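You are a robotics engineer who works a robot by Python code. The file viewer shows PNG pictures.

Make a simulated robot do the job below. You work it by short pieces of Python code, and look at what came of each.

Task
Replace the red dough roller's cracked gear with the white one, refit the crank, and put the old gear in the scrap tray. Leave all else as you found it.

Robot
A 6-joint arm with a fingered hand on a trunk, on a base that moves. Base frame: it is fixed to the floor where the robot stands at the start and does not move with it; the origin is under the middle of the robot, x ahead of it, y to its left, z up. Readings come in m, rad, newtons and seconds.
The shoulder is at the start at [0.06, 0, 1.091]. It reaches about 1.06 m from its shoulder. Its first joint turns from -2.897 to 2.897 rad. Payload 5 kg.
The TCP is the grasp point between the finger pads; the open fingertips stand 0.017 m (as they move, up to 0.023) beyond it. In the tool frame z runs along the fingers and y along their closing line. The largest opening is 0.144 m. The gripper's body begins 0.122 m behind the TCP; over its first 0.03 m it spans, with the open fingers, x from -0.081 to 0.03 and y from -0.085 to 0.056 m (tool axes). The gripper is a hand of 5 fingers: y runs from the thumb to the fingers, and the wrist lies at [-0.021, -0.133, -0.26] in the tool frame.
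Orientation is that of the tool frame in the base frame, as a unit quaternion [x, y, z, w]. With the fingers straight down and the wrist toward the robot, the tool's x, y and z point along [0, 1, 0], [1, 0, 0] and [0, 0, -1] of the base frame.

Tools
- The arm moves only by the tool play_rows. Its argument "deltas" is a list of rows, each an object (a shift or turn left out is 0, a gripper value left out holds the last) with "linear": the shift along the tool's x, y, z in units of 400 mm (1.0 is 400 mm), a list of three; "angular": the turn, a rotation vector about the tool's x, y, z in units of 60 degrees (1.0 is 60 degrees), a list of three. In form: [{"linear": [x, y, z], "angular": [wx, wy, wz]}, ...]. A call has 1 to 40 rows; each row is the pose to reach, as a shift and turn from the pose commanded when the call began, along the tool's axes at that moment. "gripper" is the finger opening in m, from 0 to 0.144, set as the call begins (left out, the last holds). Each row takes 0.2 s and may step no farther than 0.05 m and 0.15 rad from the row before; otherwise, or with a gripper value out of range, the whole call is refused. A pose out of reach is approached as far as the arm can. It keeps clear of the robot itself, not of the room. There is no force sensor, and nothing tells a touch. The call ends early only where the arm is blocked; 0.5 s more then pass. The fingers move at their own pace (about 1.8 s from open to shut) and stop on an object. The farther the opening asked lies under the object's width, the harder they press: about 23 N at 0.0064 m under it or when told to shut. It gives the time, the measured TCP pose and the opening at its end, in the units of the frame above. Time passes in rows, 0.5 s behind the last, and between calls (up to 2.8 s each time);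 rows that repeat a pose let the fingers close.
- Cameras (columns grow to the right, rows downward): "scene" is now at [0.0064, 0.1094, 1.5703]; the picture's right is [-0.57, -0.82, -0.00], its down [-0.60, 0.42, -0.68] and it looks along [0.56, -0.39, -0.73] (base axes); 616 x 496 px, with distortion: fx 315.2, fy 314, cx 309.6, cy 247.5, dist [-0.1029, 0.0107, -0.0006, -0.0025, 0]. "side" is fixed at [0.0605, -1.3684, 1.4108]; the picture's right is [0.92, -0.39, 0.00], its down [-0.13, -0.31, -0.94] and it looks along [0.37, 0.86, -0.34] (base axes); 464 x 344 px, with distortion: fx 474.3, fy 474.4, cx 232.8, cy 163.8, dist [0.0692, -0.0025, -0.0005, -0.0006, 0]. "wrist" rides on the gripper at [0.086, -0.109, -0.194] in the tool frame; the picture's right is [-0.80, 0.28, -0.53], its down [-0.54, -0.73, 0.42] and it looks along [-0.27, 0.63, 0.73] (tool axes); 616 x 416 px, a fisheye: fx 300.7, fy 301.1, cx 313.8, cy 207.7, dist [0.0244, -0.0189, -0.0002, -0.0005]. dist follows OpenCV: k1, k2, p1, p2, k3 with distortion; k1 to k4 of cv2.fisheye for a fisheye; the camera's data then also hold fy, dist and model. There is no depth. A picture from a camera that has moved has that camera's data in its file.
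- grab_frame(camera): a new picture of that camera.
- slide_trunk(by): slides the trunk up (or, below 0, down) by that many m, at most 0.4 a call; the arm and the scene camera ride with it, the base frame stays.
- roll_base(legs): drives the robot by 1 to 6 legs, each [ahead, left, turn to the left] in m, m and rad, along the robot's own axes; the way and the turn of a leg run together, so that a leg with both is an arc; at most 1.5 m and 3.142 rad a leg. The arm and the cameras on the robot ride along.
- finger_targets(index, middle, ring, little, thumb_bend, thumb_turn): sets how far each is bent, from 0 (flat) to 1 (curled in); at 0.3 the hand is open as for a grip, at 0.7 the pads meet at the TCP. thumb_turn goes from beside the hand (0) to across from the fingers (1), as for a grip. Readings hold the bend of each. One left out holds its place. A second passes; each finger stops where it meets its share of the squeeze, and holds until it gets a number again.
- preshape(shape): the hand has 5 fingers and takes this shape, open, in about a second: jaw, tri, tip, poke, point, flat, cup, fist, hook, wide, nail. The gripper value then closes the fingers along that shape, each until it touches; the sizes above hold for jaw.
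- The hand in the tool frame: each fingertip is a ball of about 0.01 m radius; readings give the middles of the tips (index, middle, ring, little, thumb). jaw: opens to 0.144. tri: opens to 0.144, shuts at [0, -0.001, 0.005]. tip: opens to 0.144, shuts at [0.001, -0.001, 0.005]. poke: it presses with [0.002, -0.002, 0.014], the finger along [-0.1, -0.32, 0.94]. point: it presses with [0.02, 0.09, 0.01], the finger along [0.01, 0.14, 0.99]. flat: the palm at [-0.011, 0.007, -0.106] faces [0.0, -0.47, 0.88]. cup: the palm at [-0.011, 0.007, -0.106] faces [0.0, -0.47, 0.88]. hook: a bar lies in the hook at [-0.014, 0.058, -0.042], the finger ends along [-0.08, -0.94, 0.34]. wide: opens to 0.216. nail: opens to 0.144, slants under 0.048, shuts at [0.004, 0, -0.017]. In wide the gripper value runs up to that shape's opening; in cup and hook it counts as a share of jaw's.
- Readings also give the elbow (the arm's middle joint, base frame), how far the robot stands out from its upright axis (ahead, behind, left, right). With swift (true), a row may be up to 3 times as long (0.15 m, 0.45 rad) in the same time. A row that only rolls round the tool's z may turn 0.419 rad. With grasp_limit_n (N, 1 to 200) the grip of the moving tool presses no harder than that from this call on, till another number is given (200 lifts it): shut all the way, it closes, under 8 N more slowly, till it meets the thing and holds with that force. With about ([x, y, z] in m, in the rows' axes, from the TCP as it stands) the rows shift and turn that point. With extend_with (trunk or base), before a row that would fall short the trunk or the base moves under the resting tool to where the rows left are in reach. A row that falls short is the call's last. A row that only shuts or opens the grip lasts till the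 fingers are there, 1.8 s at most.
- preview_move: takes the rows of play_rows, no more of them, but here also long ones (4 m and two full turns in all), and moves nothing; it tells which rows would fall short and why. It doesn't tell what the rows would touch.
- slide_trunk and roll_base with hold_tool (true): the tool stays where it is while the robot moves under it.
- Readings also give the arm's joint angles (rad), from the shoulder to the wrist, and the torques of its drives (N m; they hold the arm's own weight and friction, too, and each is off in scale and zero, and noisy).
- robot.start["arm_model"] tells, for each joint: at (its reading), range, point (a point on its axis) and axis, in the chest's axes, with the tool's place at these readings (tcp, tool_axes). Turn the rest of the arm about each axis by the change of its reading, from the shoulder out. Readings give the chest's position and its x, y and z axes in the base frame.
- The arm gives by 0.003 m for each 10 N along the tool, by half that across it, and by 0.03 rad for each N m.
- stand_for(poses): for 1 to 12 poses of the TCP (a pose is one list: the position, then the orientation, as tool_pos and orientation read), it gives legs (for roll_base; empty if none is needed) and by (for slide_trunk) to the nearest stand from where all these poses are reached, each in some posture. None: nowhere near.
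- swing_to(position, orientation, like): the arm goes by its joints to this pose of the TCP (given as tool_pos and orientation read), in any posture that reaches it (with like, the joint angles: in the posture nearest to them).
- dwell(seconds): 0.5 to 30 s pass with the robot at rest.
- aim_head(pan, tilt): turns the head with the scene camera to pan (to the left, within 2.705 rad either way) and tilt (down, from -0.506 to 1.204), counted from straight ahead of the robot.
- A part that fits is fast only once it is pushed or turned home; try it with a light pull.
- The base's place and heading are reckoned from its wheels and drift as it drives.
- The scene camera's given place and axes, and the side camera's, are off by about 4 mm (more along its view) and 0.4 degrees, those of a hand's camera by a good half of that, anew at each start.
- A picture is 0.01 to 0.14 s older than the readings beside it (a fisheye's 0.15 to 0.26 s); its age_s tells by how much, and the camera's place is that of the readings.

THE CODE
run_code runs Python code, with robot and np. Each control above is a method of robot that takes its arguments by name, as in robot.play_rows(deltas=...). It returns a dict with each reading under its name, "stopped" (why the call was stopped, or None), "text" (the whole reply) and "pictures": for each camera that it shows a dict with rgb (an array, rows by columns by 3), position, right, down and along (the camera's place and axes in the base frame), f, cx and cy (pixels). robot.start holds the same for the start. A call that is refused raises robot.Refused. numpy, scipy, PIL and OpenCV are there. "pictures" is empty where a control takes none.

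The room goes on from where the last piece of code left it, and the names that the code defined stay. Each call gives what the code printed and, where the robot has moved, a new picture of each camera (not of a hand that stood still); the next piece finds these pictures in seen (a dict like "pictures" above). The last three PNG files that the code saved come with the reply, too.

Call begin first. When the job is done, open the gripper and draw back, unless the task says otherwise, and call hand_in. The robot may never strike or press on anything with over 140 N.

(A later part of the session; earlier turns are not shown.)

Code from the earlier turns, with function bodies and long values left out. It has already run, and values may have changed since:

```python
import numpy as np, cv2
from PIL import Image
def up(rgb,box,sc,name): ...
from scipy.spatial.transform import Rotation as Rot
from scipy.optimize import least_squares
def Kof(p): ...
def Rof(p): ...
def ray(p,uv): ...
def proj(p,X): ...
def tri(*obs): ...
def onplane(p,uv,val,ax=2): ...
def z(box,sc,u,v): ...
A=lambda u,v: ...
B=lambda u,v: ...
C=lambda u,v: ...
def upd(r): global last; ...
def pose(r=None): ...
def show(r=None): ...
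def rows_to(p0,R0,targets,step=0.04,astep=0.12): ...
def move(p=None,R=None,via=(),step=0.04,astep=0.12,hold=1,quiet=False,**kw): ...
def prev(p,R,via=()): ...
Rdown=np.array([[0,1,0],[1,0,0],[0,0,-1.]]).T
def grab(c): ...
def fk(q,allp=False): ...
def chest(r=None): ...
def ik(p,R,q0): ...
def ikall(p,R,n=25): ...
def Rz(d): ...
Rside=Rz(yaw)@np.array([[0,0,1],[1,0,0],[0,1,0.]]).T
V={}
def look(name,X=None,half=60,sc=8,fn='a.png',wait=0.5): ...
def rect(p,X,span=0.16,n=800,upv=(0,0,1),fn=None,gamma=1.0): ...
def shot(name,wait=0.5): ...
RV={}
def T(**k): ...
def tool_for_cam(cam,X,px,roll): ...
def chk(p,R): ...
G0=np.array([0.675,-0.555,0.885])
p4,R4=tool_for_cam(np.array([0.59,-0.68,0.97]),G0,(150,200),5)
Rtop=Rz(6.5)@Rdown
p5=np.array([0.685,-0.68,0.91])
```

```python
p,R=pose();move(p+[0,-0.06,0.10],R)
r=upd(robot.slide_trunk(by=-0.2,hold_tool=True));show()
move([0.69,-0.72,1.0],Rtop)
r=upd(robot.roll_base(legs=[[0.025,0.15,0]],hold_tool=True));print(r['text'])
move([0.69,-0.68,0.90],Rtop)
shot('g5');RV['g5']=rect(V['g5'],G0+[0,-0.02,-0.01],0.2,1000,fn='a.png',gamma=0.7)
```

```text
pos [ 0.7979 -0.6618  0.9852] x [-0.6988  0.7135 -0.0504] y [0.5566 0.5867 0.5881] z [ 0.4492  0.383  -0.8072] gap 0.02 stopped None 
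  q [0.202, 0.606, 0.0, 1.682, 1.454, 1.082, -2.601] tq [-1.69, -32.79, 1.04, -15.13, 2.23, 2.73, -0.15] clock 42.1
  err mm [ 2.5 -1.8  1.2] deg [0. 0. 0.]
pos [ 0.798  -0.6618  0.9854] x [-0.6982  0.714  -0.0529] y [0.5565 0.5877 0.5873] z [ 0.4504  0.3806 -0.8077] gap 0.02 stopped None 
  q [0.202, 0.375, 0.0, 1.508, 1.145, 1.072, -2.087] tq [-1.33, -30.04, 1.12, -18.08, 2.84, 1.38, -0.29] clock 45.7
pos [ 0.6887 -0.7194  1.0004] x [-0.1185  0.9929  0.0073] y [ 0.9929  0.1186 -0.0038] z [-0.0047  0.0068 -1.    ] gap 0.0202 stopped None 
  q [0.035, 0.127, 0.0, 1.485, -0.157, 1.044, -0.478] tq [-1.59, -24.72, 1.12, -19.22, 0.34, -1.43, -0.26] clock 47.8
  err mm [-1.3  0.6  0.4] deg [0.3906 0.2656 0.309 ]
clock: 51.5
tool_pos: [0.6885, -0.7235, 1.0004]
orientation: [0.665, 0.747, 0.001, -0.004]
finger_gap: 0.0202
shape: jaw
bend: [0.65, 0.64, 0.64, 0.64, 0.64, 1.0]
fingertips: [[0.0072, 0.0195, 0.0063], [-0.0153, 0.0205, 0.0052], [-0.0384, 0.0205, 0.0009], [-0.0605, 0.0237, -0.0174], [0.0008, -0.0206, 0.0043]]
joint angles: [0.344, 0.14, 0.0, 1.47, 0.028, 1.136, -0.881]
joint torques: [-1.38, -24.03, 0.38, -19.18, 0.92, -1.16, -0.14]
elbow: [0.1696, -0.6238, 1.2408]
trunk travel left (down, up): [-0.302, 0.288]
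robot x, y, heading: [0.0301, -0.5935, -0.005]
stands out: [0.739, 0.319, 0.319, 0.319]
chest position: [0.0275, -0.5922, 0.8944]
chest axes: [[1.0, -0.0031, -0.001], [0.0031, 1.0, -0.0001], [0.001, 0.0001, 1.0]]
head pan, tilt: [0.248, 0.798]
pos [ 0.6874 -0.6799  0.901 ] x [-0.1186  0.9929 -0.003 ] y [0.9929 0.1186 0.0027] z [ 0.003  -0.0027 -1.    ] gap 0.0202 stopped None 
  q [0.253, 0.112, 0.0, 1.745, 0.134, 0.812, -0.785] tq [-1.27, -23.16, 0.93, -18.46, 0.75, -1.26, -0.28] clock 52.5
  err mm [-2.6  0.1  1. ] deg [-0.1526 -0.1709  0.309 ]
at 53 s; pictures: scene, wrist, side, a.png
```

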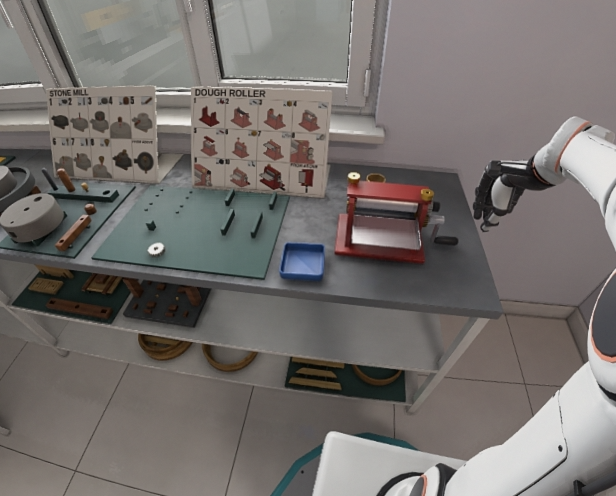

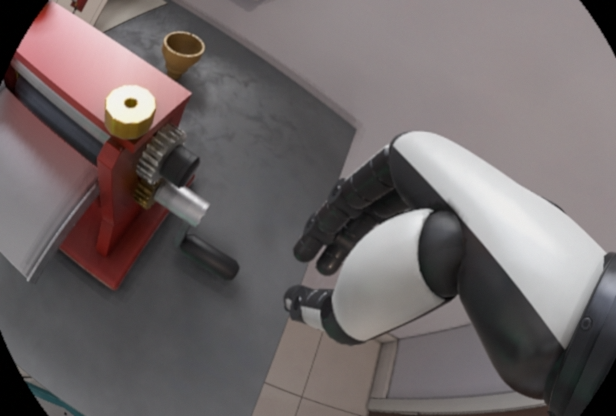

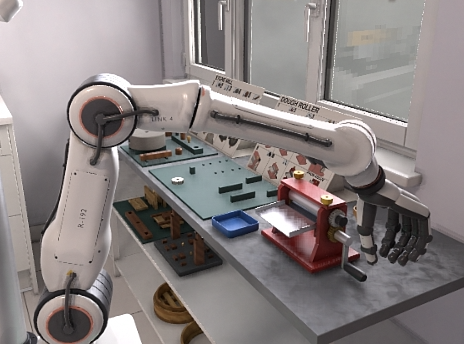

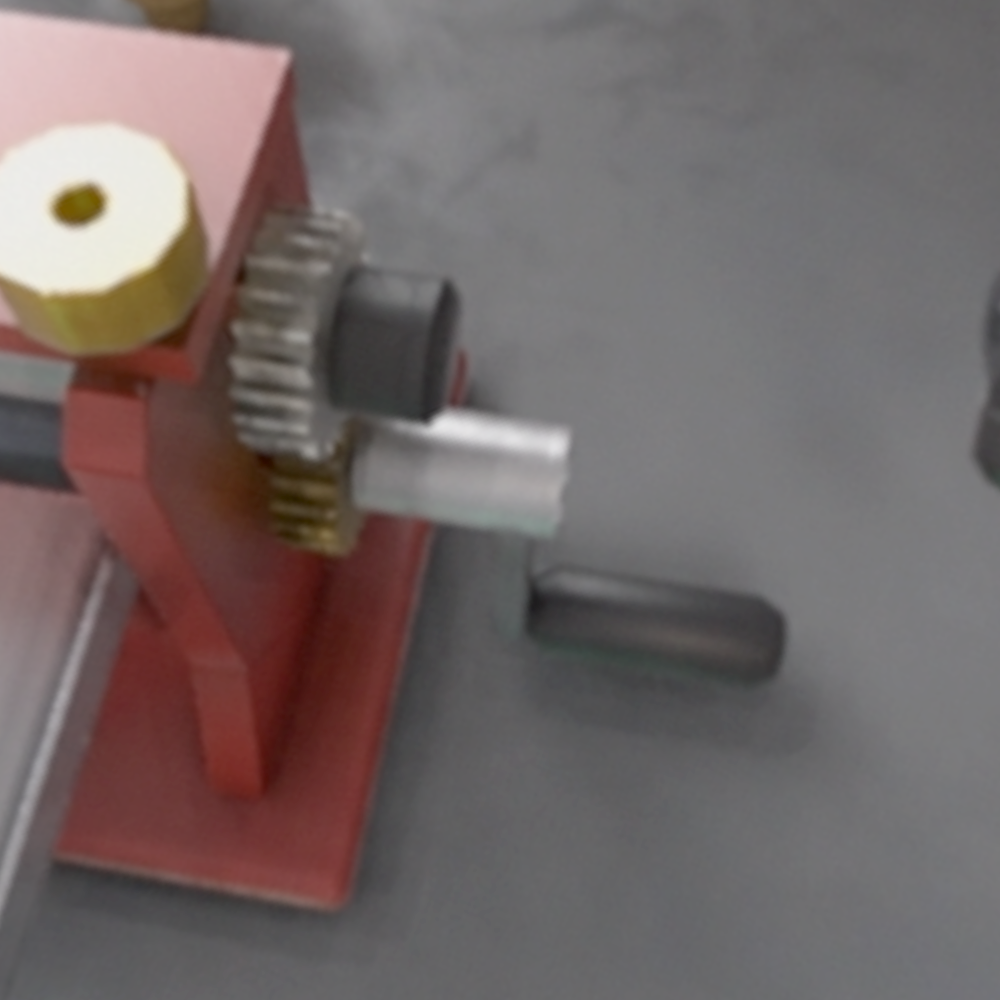

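```python
move([0.69,-0.70,0.93],Rtop,quiet=True)
def grip(g,n=2,**kw):
    r=upd(robot.play_rows(deltas=[{'linear':[0,0,0]}]*n,gripper=g,**kw));return r
ims=[];FT={}
for sh in('tri','tip','nail'):
    upd(robot.preshape(shape=sh))
    for g in(0.07,0.055,0.044,0.032,0.02):
        r=grip(g,3);FT[sh,g]=np.array(r['fingertips']);print(sh,g,r['finger_gap'],r['bend'],r['fingertips'])
        if g==0.044:
            w=shot(f'{sh}{g}');sd=grab('side');ims.append(np.hstack([w['rgb'][100:400,200:560],cv2.resize(sd['rgb'][160:280,330:464],(335,300),interpolation=cv2.INTER_CUBIC)]))
Image.fromarray(cv2.resize(np.vstack(ims),None,fx=1.5,fy=1.5,interpolation=cv2.INTER_CUBIC)).save('a.png')
```

```text
tri 0.07 0.0696 [0.5, 0.5, 0.95, 0.96, 0.5, 1.0] [[0.0123, 0.0447, 0.0054], [-0.0135, 0.0447, 0.0055], [-0.0345, -0.0103, -0.0786], [-0.0522, -0.0104, -0.0881], [0.0002, -0.0463, 0.0047]]
tri 0.055 0.0556 [0.55, 0.55, 0.95, 0.96, 0.54, 1.0] [[0.0126, 0.0375, 0.0055], [-0.0121, 0.0375, 0.0054], [-0.0345, -0.0103, -0.0786], [-0.0522, -0.0104, -0.0881], [0.0002, -0.0389, 0.0037]]
tri 0.044 0.0456 [0.58, 0.58, 0.95, 0.96, 0.57, 1.0] [[0.0116, 0.0315, 0.0047], [-0.0125, 0.0323, 0.0055], [-0.0349, -0.0102, -0.0797], [-0.0522, -0.0104, -0.0881], [0.0, -0.033, 0.0039]]
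tri 0.032 0.0308 [0.61, 0.61, 0.95, 0.96, 0.61, 1.0] [[0.0136, 0.0259, 0.0068], [-0.0123, 0.0262, 0.0063], [-0.0357, -0.0095, -0.0794], [-0.0522, -0.0104, -0.0881], [-0.0005, -0.0284, 0.0037]]
tri 0.02 0.0202 [0.64, 0.64, 0.95, 0.96, 0.64, 1.0] [[0.0115, 0.0195, 0.0065], [-0.0121, 0.0202, 0.0065], [-0.0348, -0.0099, -0.0776], [-0.051, -0.0108, -0.0882], [-0.0002, -0.021, 0.0039]]
tip 0.07 0.0692 [0.5, 0.93, 0.95, 0.96, 0.51, 1.0] [[0.0006, 0.0448, 0.0064], [-0.0121, -0.0051, -0.0673], [-0.0353, -0.0103, -0.0789], [-0.0524, -0.0121, -0.0878], [-0.0003, -0.0461, 0.0043]]
tip 0.055 0.0542 [0.55, 0.93, 0.95, 0.96, 0.55, 1.0] [[0.0009, 0.037, 0.0047], [-0.0123, -0.005, -0.0673], [-0.0353, -0.0103, -0.0789], [-0.0521, -0.011, -0.0881], [0.0003, -0.0383, 0.004]]
tip 0.044 0.0441 [0.57, 0.93, 0.95, 0.96, 0.57, 1.0] [[-0.0002, 0.0319, 0.0054], [-0.012, -0.0051, -0.0664], [-0.0353, -0.0103, -0.0789], [-0.0521, -0.0117, -0.0883], [0.0002, -0.0326, 0.0039]]
tip 0.032 0.0317 [0.61, 0.93, 0.95, 0.96, 0.61, 1.0] [[0.001, 0.0248, 0.0052], [-0.012, -0.0051, -0.0664], [-0.0353, -0.0103, -0.0789], [-0.0521, -0.0117, -0.0883], [0.0007, -0.0271, 0.0035]]
tip 0.02 0.0181 [0.65, 0.93, 0.95, 0.96, 0.65, 1.0] [[0.0008, 0.0192, 0.0064], [-0.0122, -0.0063, -0.0672], [-0.0353, -0.0103, -0.0789], [-0.0521, -0.0117, -0.0883], [-0.0002, -0.0206, 0.0042]]
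nail 0.07 0.0701 [0.51, 0.93, 0.95, 0.96, 0.48, 1.0] [[-0.0006, 0.0445, 0.0039], [-0.0123, -0.0053, -0.0674], [-0.0348, -0.0093, -0.0797], [-0.0517, -0.0118, -0.0875], [-0.0001, -0.0463, 0.0029]]
nail 0.055 0.055 [0.62, 0.93, 0.95, 0.96, 0.48, 1.0] [[0.0018, 0.0355, -0.01], [-0.0132, -0.0056, -0.0679], [-0.0348, -0.0093, -0.0797], [-0.0521, -0.0119, -0.0873], [0.0, -0.037, -0.0113]]
nail 0.044 0.0423 [0.68, 0.93, 0.95, 0.96, 0.48, 1.0] [[0.0019, 0.0322, -0.0161], [-0.0116, -0.0057, -0.0667], [-0.0361, -0.0104, -0.0778], [-0.0507, -0.0122, -0.0884], [0.0019, -0.0343, -0.0164]]
nail 0.032 0.0314 [0.71, 0.93, 0.95, 0.96, 0.48, 1.0] [[0.0028, 0.0264, -0.0164], [-0.0123, -0.0057, -0.0667], [-0.0361, -0.0104, -0.0778], [-0.0522, -0.0127, -0.0881], [0.0019, -0.0269, -0.0178]]
nail 0.02 0.0202 [0.72, 0.93, 0.95, 0.96, 0.49, 1.0] [[0.0045, 0.0193, -0.0161], [-0.0123, -0.0057, -0.0667], [-0.0361, -0.0104, -0.0778], [-0.0513, -0.0108, -0.0879], [0.0031, -0.0204, -0.0183]]
at 80 s; pictures: scene, wrist, side, a.png
```

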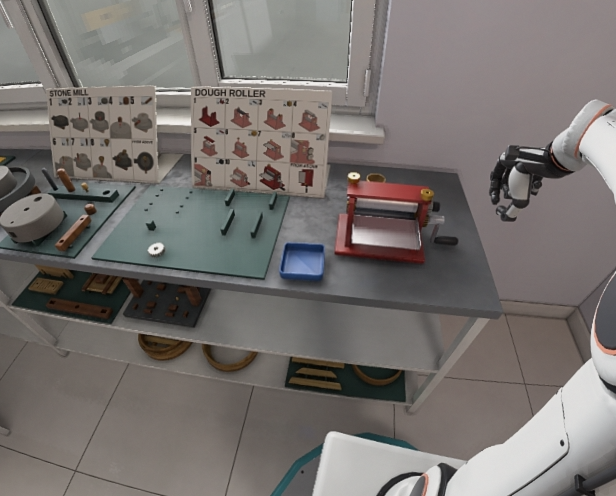

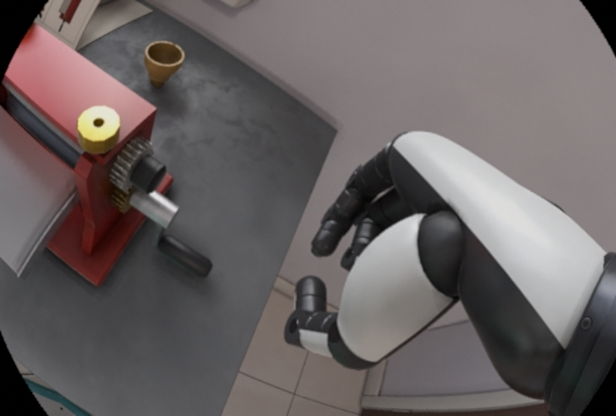

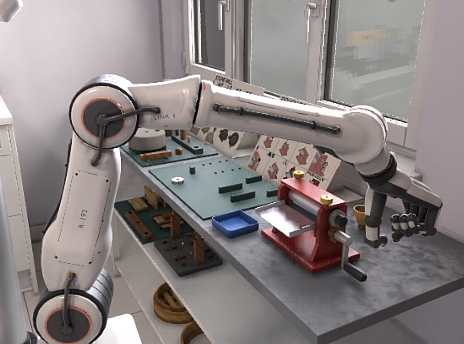

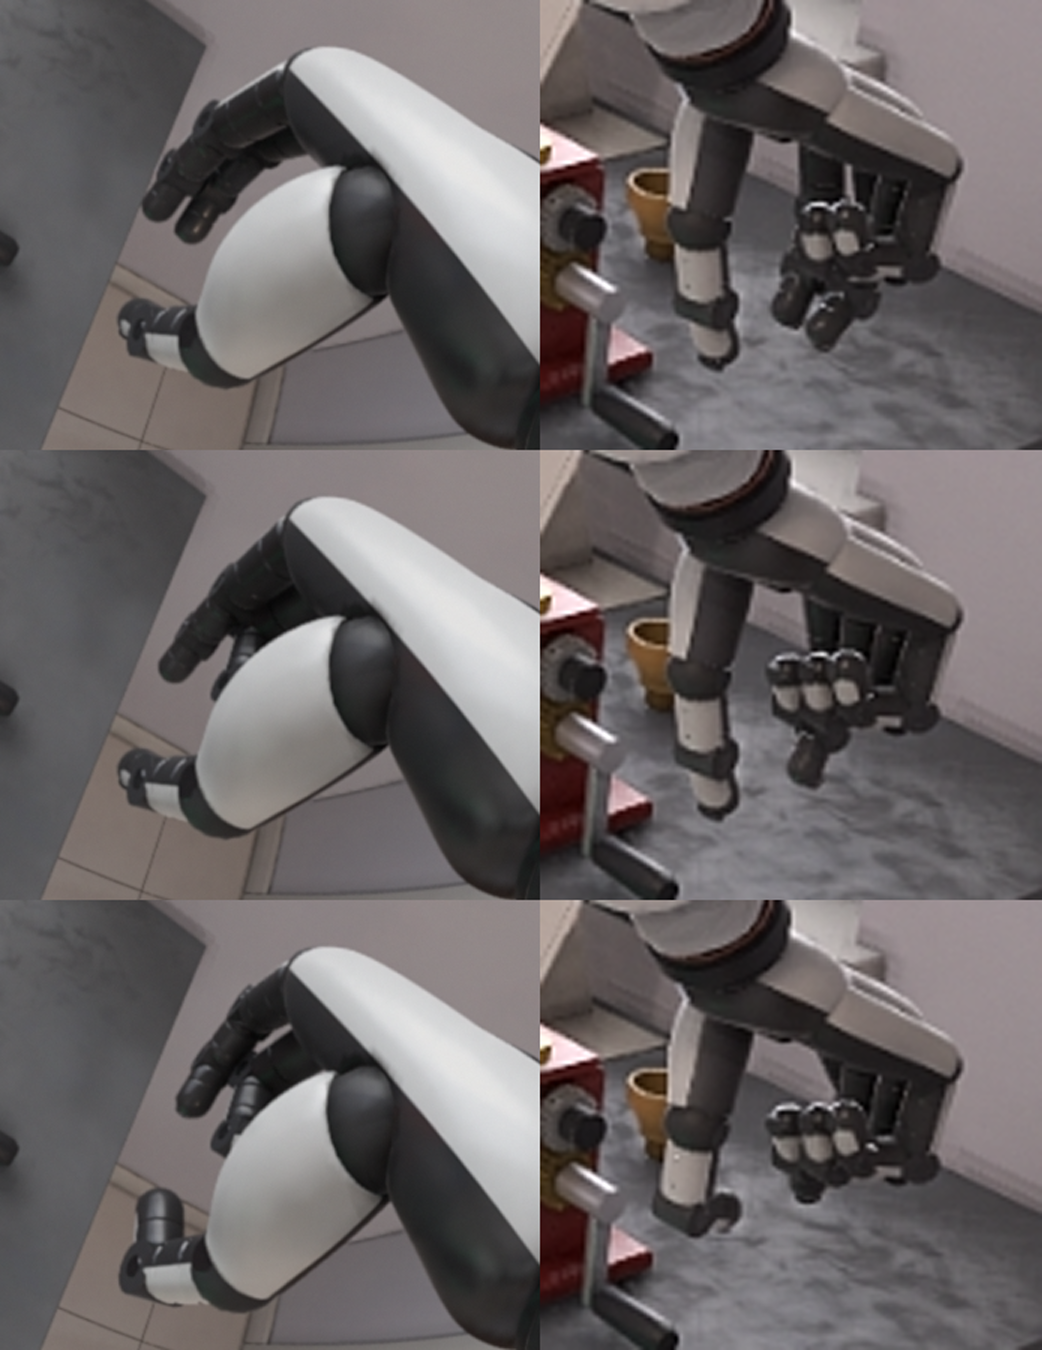

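```python
upd(robot.preshape(shape='tri'));grip(0.044,3)
V['g6']=V['tri0.044']
G0=np.array([0.675,-0.555,0.885])
p4,R4=tool_for_cam(np.array([0.59,-0.68,0.975]),G0,(200,200),8);chk(p4,R4)
p3,R3=tool_for_cam(np.array([0.68,-0.72,0.965]),G0,(170,200),12);chk(p3,R3)
t=prev(p3,R3,[(p4+[0,-0.05,0.04],R4),(p4,R4)])
```

```text
p [ 0.7786 -0.575   0.876 ] q [ 0.32  0.49  0.    1.55  0.95  1.33 -2.47] e 0.0 sv 0.078
 tips [[0.783, -0.542, 0.884], [0.803, -0.555, 0.89], [0.774, -0.628, 0.944], [0.783, -0.642, 0.954], [0.767, -0.599, 0.856]] wrist [ 0.643 -0.778  1.038]
p [ 0.7872 -0.5196  0.8962] q [ 0.27  0.93  0.    0.88  0.58  2.08 -2.72] e 0.0 sv 0.054
 tips [[0.774, -0.491, 0.909], [0.798, -0.492, 0.915], [0.81, -0.577, 0.957], [0.825, -0.585, 0.965], [0.791, -0.543, 0.873]] wrist [ 0.775 -0.785  1.02 ]
every row is in reach
fingertips at the last pose, as now bent (base frame): [[0.776, -0.492, 0.907], [0.799, -0.493, 0.913], [0.811, -0.578, 0.956], [0.827, -0.586, 0.965], [0.792, -0.544, 0.872]]
at 83 s; pictures: scene, wrist, side
```

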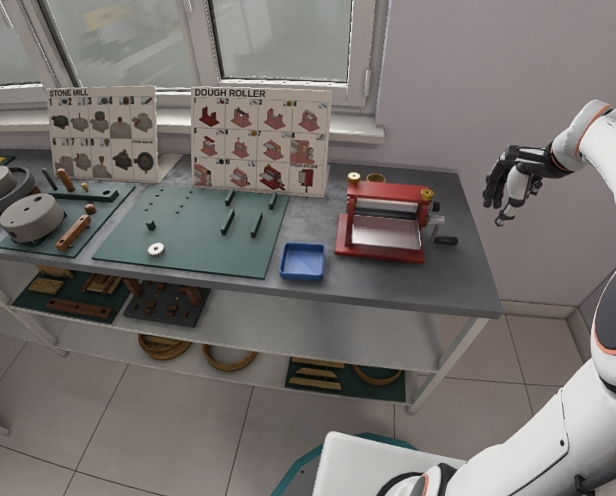

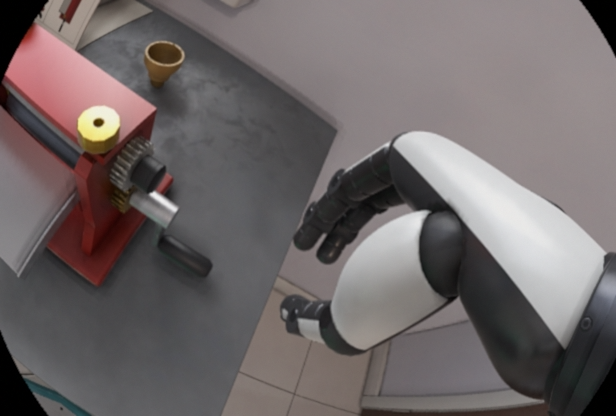

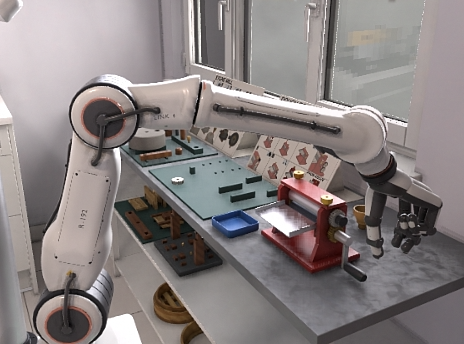

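```python
move(p4,R4,via=[(p4+[0,-0.07,0.05],R4)]);shot('g7')
move(p3,R3);shot('g8')
move([0.74,-0.70,0.95],Rside,via=[(p3+[0.01,-0.10,0.06],R3)],quiet=True)
move([0.70,-0.68,0.92],Rside);shot('g9')
Gc=np.array([0.677,-0.555,0.885])
for n in('g5','g6','g7','g8','g9'): RV[n]=rect(V[n],Gc,0.25,1000,gamma=0.7)
for n,f in zip(('g7','g8','g9'),'abc'): Image.fromarray(RV[n]['rgb']).save(f+'.png')
```

```text
pos [ 0.7802 -0.5777  0.8753] x [-0.8333  0.5281 -0.1631] y [0.4002 0.7801 0.481 ] z [ 0.3812  0.3355 -0.8614] gap 0.0432 stopped None 
  q [0.323, 0.494, 0.0, 1.536, 0.937, 1.332, -2.459] tq [-1.21, -31.28, 1.2, -15.95, 2.85, 2.02, -0.23] clock 86.2
  err mm [ 1.5906 -2.7206 -0.7005] deg [-0.2226  0.3552  0.0312]
pos [ 0.7877 -0.5182  0.8965] x [-0.9841  0.0503 -0.1701] y [-0.0653  0.7889  0.611 ] z [ 0.1649  0.6124 -0.7731] gap 0.0432 stopped None 
  q [0.267, 0.913, 0.0, 0.894, 0.585, 2.066, -2.721] tq [-2.35, -37.57, 1.04, -15.66, 3.29, 2.61, -0.11] clock 88.3
  err mm [0.4567 1.3651 0.2637] deg [-0.0079 -0.0062 -0.3178]
pos [ 0.7001 -0.6775  0.9187] x [-0.0047 -0.0053  1.    ] y [0.9938 0.1108 0.0053] z [-0.1108  0.9938  0.0047] gap 0.0433 stopped None 
  q [0.611, 0.77, 0.0, 1.468, 0.862, 2.007, -1.333] tq [-0.93, -33.68, 1.06, -14.33, 2.71, 2.88, -0.58] clock 93.9
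  err mm [ 0.1  2.5 -1.3] deg [ 0.3022 -0.2698 -0.1372]
at 94 s; pictures: scene, wrist, side, a.png, b.png, c.png
```

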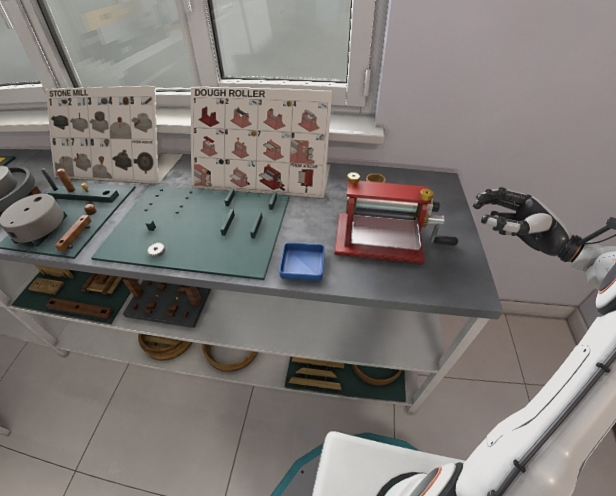

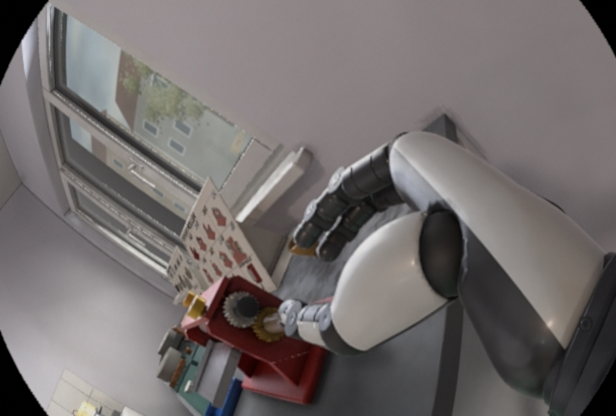

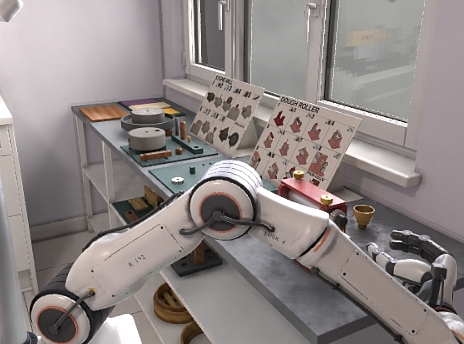

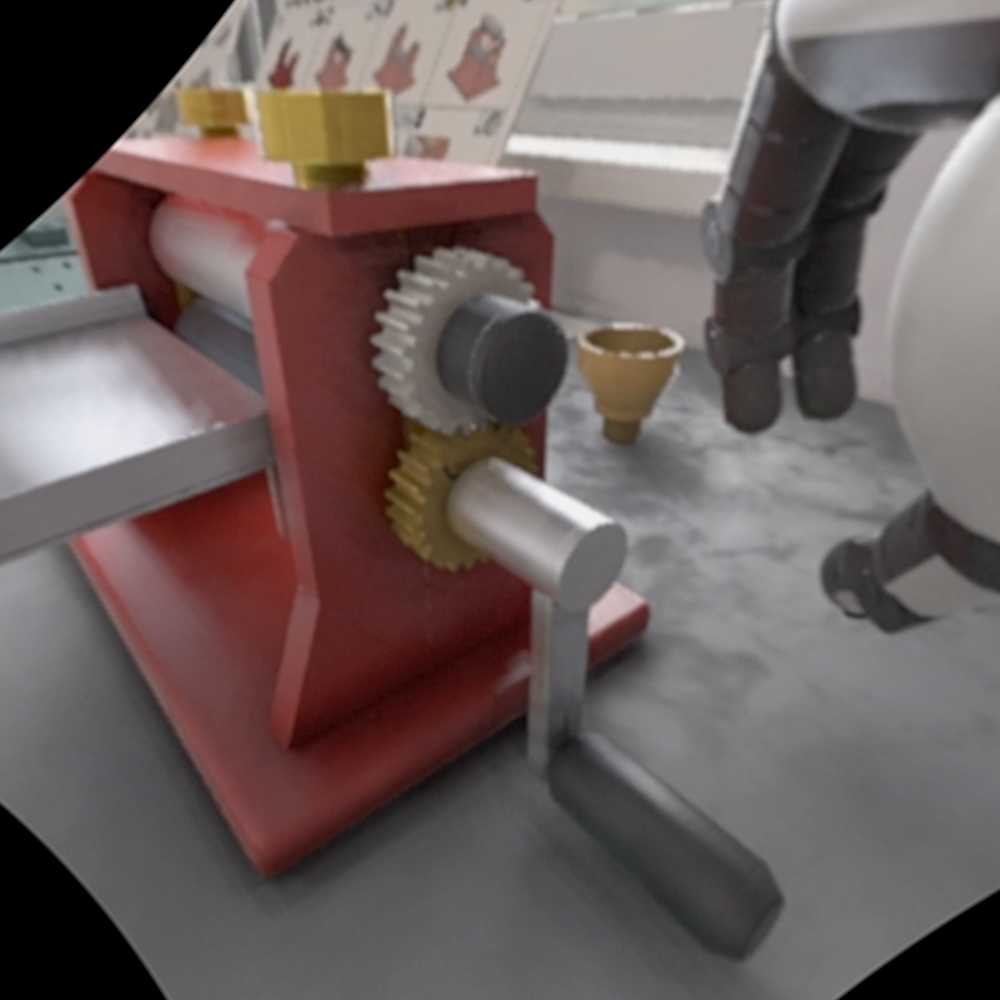

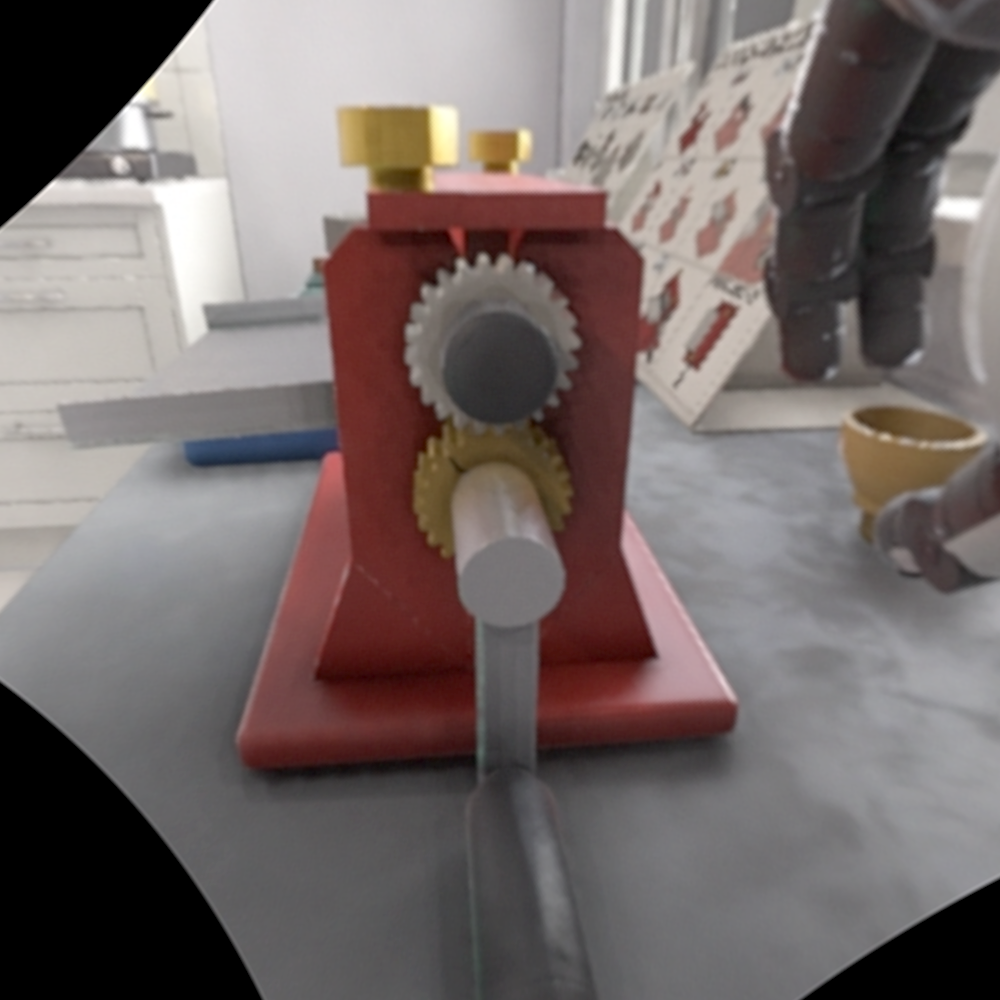

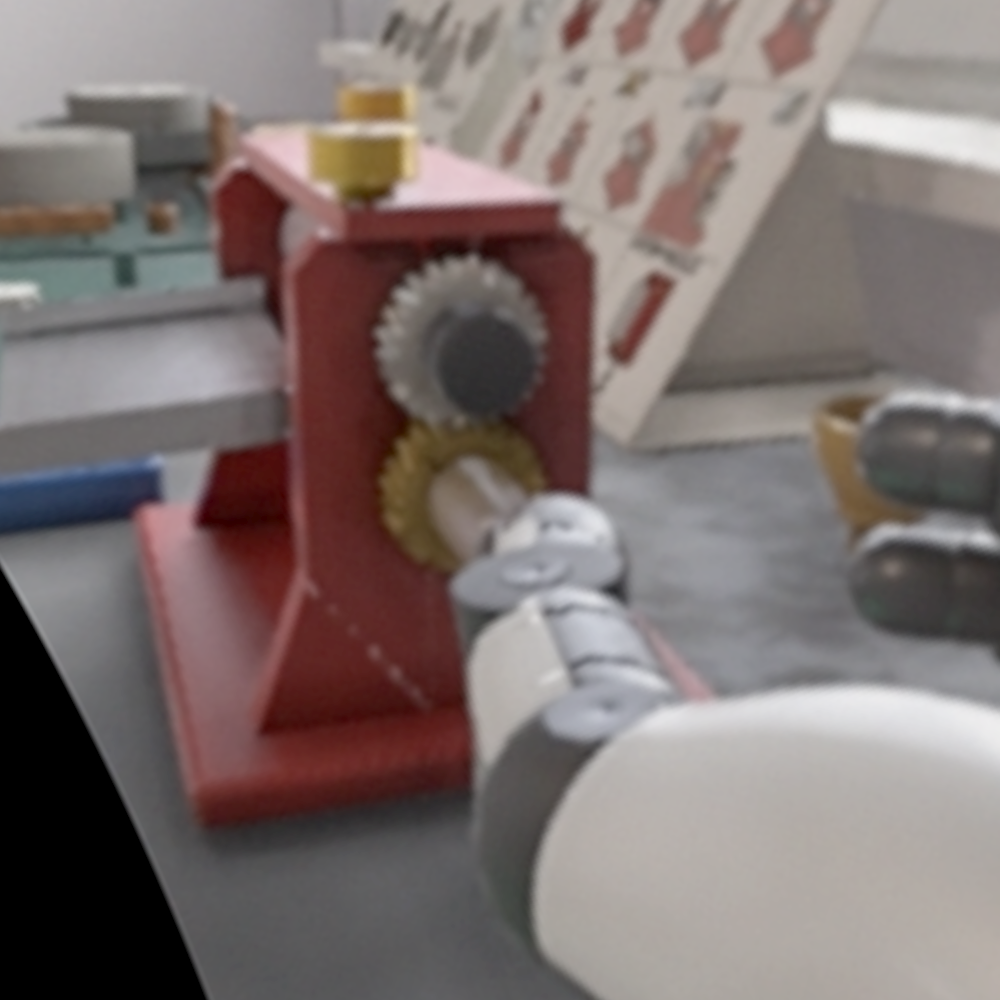

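```python
for n in('g5','g6'): RV[n]=rect(V[n],Gc+[0,0.01,0],0.30,1000,gamma=0.7)
for n,f in zip(('g5','g6'),'ab'): Image.fromarray(RV[n]['rgb']).save(f+'.png')
for n in('g5','g6','g7','g8','g9'):
    p,R=V[n]['tool'];print(n,R.T@(V[n]['position']-p),(R.T@Rof(V[n])).ravel())
```

```text
g5 [ 0.0878 -0.1091 -0.1928] [-0.7975 -0.5404 -0.2685  0.2818 -0.7269  0.6262 -0.5336  0.4237  0.7319]
g6 [ 0.0872 -0.1077 -0.1922] [-0.7981 -0.5393 -0.2688  0.2804 -0.7272  0.6266 -0.5333  0.4247  0.7315]
g7 [ 0.0867 -0.1089 -0.193 ] [-0.7969 -0.5417 -0.2676  0.2832 -0.7262  0.6264 -0.5336  0.4234  0.7321]
g8 [ 0.0866 -0.11   -0.1918] [-0.7959 -0.544  -0.2655  0.285  -0.7238  0.6284 -0.534   0.4245  0.7312]
g9 [ 0.0863 -0.11   -0.1938] [-0.7978 -0.5395 -0.2691  0.2817 -0.7283  0.6246 -0.5329  0.4224  0.7332]
at 94 s; pictures: a.png, b.png
```

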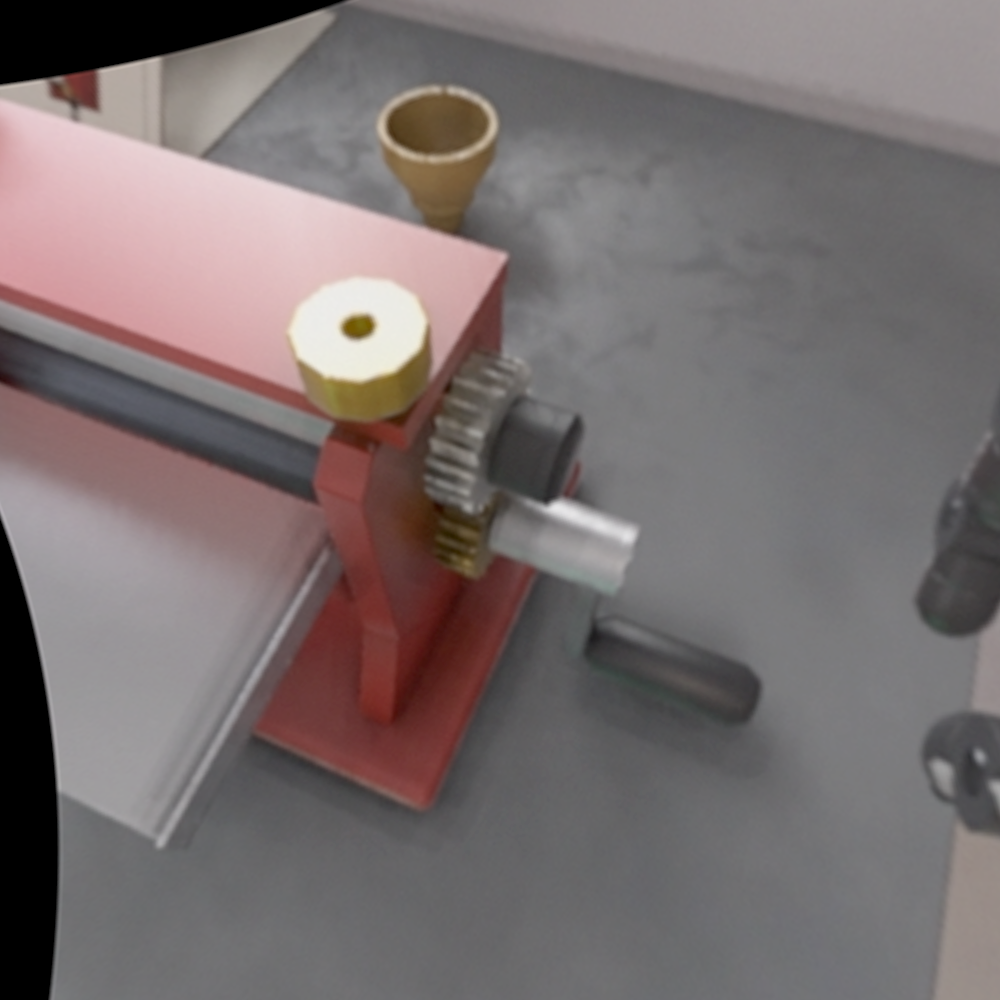

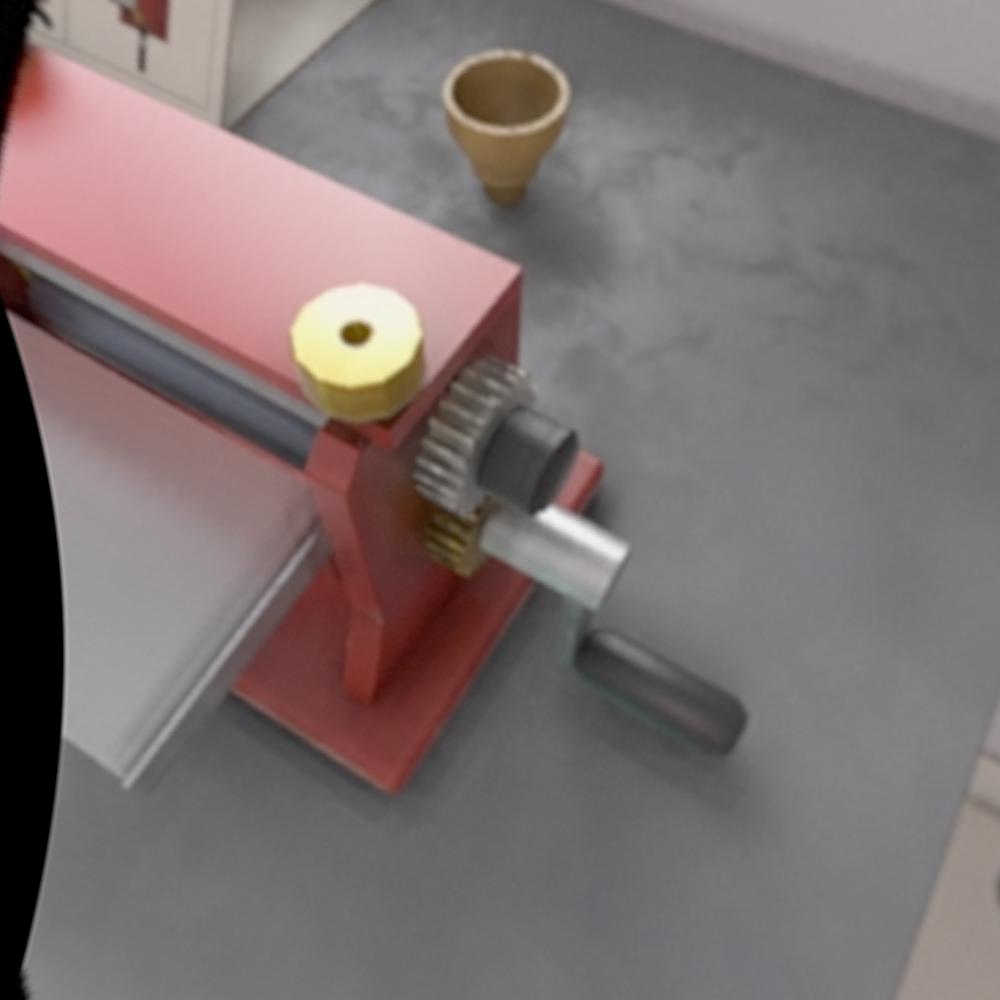

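```python
OB={'topB':dict(g5=(509,254),g6=(523,269),g7=(537,177),g8=(606,192),g9=(560,203)),
'topF':dict(g7=(329,194),g8=(369,193),g9=(345,212),g6=(388,428),g5=(405,430)),
'nutR':dict(g5=(358,326),g6=(355,333),g7=(324,91),g8=(398,107),g9=(363,129)),
'nutL':dict(g7=(213,89),g8=(501,130),g9=(377,89)),
'footF':dict(g5=(392,723),g6=(371,704),g7=(289,748),g8=(316,680),g9=(259,732)),
'cap':dict(g7=(524,366),g8=(501,368),g9=(487,364)),
'hub':dict(g7=(593,567),g8=(513,583),g5=(627,561),g6=(614,580)),
'funnel':dict(g5=(438,124),g6=(506,92),g7=(630,342),g8=(913,426)),
'cham':dict(g7=(270,277),g8=(325,264),g9=(297,275),g5=(362,500),g6=(346,492)),
'knee':dict(g7=(319,600),g8=(352,562),g9=(305,580),g5=(398,637),g6=(383,619)),
'hend':dict(g7=(762,927),g6=(738,735),g5=(755,703)),
'chamB':dict(g7=(553,237),g8=(644,260),g9=(594,259))}
for k,o in OB.items():
    X,e=T(**o);print(k,X,(e*1000).round(1))
# observations as unit rays in the camera frame
def camray(n,uv): return Rof(V[n]).T@ray(RV[n],uv)[1]
OBS=[(k,n,camray(n,uv)) for k,o in OB.items() for n,uv in o.items()]
def BA(OBS,sp=0.0004,sr=0.0012,verbose=True):
    keys=sorted({o[0] for o in OBS});views=sorted({o[1] for o in OBS})
    X0=[]
    for k in keys:
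        A_=np.zeros((3,3));b=np.zeros(3)
        for kk,n,d in OBS:
            if kk==k: dd=Rof(V[n])@d;M=np.eye(3)-np.outer(dd,dd);A_+=M;b+=M@V[n]['position']
        X0.append(np.linalg.solve(A_,b))
    def cams(x):
        he=x[:6];out={}
        for i,n in enumerate(views):
            dv=x[6+6*i:12+6*i];Rc=Rof(V[n])
            out[n]=(V[n]['position']+Rc@he[:3]+dv[:3],Rot.from_rotvec(dv[3:]).as_matrix()@Rc@Rot.from_rotvec(he[3:]).as_matrix())
        return out
    m=6+6*len(views)
    def f(x):
        C_=cams(x);X=x[m:].reshape(-1,3);r=[]
        for k,n,d in OBS:
            o,Rc=C_[n];v=Rc.T@(X[keys.index(k)]-o);r.append((v/np.linalg.norm(v)-d)/0.0015)
        r.append(x[:3]/0.002);r.append(x[3:6]/0.004)
        for i in range(len(views)): r.append(x[6+6*i:9+6*i]/sp);r.append(x[9+6*i:12+6*i]/sr)
        return np.concatenate(r)
    o=least_squares(f,np.r_[np.zeros(m),np.ravel(X0)],loss='soft_l1',f_scale=2,x_scale=1e-3)
    sd=np.sqrt(np.diag(np.linalg.inv(o.jac.T@o.jac)))
    if verbose:
        print('rms',np.sqrt(np.mean(o.fun[:3*len(OBS)]**2)*1.5),'he mm',o.x[:3]*1000,'+-',sd[:3]*1000,'deg',np.degrees(o.x[3:6]),'+-',np.degrees(sd[3:6]))
        for i,n in enumerate(views): print(n,(o.x[6+6*i:9+6*i]*1000).round(2),np.degrees(o.x[9+6*i:12+6*i]).round(2))
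        for i,k in enumerate(keys): print(k,o.x[m+3*i:m+3*i+3],(sd[m+3*i:m+3*i+3]*1000).round(1))
    return o.x[:6],dict(zip(keys,o.x[m:].reshape(-1,3))),cams(o.x)
HE,PT,CAMS=BA(OBS)
```

```text
topB [ 0.7003 -0.5343  0.9555] [1.1 0.4 1.3 1.6 3.7]
topF [ 0.6455 -0.5392  0.9553] [2.  1.6 3.1 0.9 0.7]
nutR [ 0.6518 -0.5267  0.9732] [0.5 0.5 1.9 1.4 3.1]
nutL [ 0.6744 -0.3623  0.9729] [1.6 1.9 3.5]
footF [ 0.6173 -0.5355  0.814 ] [0.3 0.6 1.6 2.2 3.2]
cap [ 0.6753 -0.5649  0.9222] [1.4 2.3 3.2]
hub [ 0.6795 -0.5865  0.8807] [1.5 0.6 0.3 1.6]
funnel [ 0.863  -0.4073  0.8522] [0.1 0.9 0.8 0.2]
cham [ 0.6332 -0.5342  0.9397] [2.1 1.4 2.7 0.4 0.4]
knee [ 0.6327 -0.5334  0.857 ] [2.1 2.7 3.9 0.5 0.9]
hend [ 0.684  -0.6421  0.8184] [1.6 1.2 0.6]
chamB [ 0.7101 -0.5298  0.9398] [0.9 2.7 3.2]
rms 0.845256737890563 he mm [-1.2134 -1.4287  3.2579] +- [0.6467 0.5545 0.9931] deg [ 0.2498  0.1962 -0.1135] +- [0.1279 0.1177 0.1096]
g5 [-0.17  0.24 -0.22] [0.   0.04 0.01]
g6 [-0.07 -0.06 -0.13] [-0.02  0.02  0.03]
g7 [-0.29 -0.74 -0.2 ] [ 0.01 -0.02 -0.01]
g8 [0.19 0.58 0.51] [ 0.03  0.05 -0.05]
g9 [ 0.36 -0.1   0.11] [ 0.02 -0.04 -0.05]
cap [ 0.677  -0.5629  0.9229] [0.5 0.7 0.6]
cham [ 0.635  -0.5348  0.9407] [0.6 0.6 0.6]
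chamB [ 0.7122 -0.5265  0.9404] [0.6 1.  0.6]
footF [ 0.6199 -0.5361  0.8173] [0.7 0.7 1. ]
funnel [ 0.8579 -0.4112  0.8571] [1.4 1.7 1.1]
hend [ 0.6856 -0.6403  0.8206] [0.9 0.6 1.7]
hub [ 0.6797 -0.586   0.8836] [0.5 0.5 0.7]
knee [ 0.635  -0.534   0.8595] [0.6 0.7 0.8]
nutL [ 0.6758 -0.3632  0.9737] [0.8 3.4 0.8]
nutR [ 0.6532 -0.527   0.9733] [0.5 0.6 0.6]
topB [ 0.7011 -0.5342  0.9562] [0.5 0.6 0.6]
topF [ 0.6472 -0.5394  0.9559] [0.5 0.6 0.6]
at 94 s; pictures: none, as the robot has not moved
```

```python
def corr(w,he=None):
    he=HE if he is None else he
    c=dict(w);Rc=Rof(w);c['position']=w['position']+Rc@he[:3];Rn=Rc@Rot.from_rotvec(he[3:]).as_matrix();c['right'],c['down'],c['along']=Rn.T;return c
def withcam(w,o,Rn):
    c=dict(w);c['position']=o;c['right'],c['down'],c['along']=Rn.T;return c
VC={n:withcam(V[n],*CAMS[n]) for n in CAMS}
yaw=6.1;O=np.array([0.6737,-0.5307,0.8837])
def setyaw(y):
    global U,S,H,Rtop,Rside,yaw
    yaw=y;U=Rz(yaw)@[1,0,0];S=Rz(yaw)@[0,-1,0];H=np.array([0,0,1.]);Rtop=Rz(yaw)@Rdown;Rside=Rz(yaw)@np.array([[0,0,1],[1,0,0],[0,1,0.]]).T
setyaw(6.1)
def L(u,s_,h): return O+(U*u+S*s_+H*h)/1000
def toL(X): d=np.array(X)-O;return np.array([d@U,d@S,d@H]).T*1000
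def circ(c,ax,r,n=72):
    ax=np.array(ax,float);ax/=np.linalg.norm(ax);a=np.cross(ax,[0.3,0.2,0.9]);a/=np.linalg.norm(a);b=np.cross(ax,a);t=np.linspace(0,2*np.pi,n)
    return c+r*(np.outer(np.cos(t),a)+np.outer(np.sin(t),b))
def draw(v,curves,col=(0,255,0),dots=True):
    im=v['rgb'].copy()
    for c in curves:
        cc=col
        if isinstance(c,tuple): c,cc=c
        uv=np.atleast_2d(proj(v,c))
        for a in uv:
            if np.all(np.abs(a)<5000): cv2.circle(im,(int(a[0]*16),int(a[1]*16)),(18 if len(uv)>1 else 50),cc,-1,cv2.LINE_AA,4)
    return im
def model():
    return [circ(L(0,1,0),S,0.021),circ(L(0,13,0),S,0.021),circ(L(0,13,39.3),S,0.021),(circ(L(0,14,0),S,0.0105),(255,0,0)),(circ(L(0,55.6,0),S,0.0105),(255,0,0)),(circ(L(0,32.3,39.3),S,0.012),(0,255,255)),(circ(L(0,55.6,-62),S,0.01),(255,0,255)),(circ(L(0,107,-62),S,0.01),(255,0,255))]
for k in PT: print(k,toL(PT[k]).round(1))
ims=[draw(rect(VC[n],L(0,40,-10),0.16,700,gamma=0.7),model()) for n in('g5','g6','g7','g8')]
Image.fromarray(np.vstack([np.hstack(ims[:2]),np.hstack(ims[2:])])).save('a.png')
```

```text
cap [-0.1 32.4 39.2]
cham [-38.9  -0.1  57. ]
chamB [38.7 -0.1 56.7]
footF [-54.   -0.4 -66.4]
funnel [195.9 -99.2 -26.6]
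hend [  0.2 110.3 -63.1]
hub [ 0.1 55.6 -0.1]
knee [-38.9  -0.9 -24.2]
nutL [  19.9 -166.3   90. ]
nutR [-20.   -5.8  89.6]
topB [26.9  6.3 72.5]
topF [-27.3   5.8  72.2]
at 94 s; pictures: a.png
```

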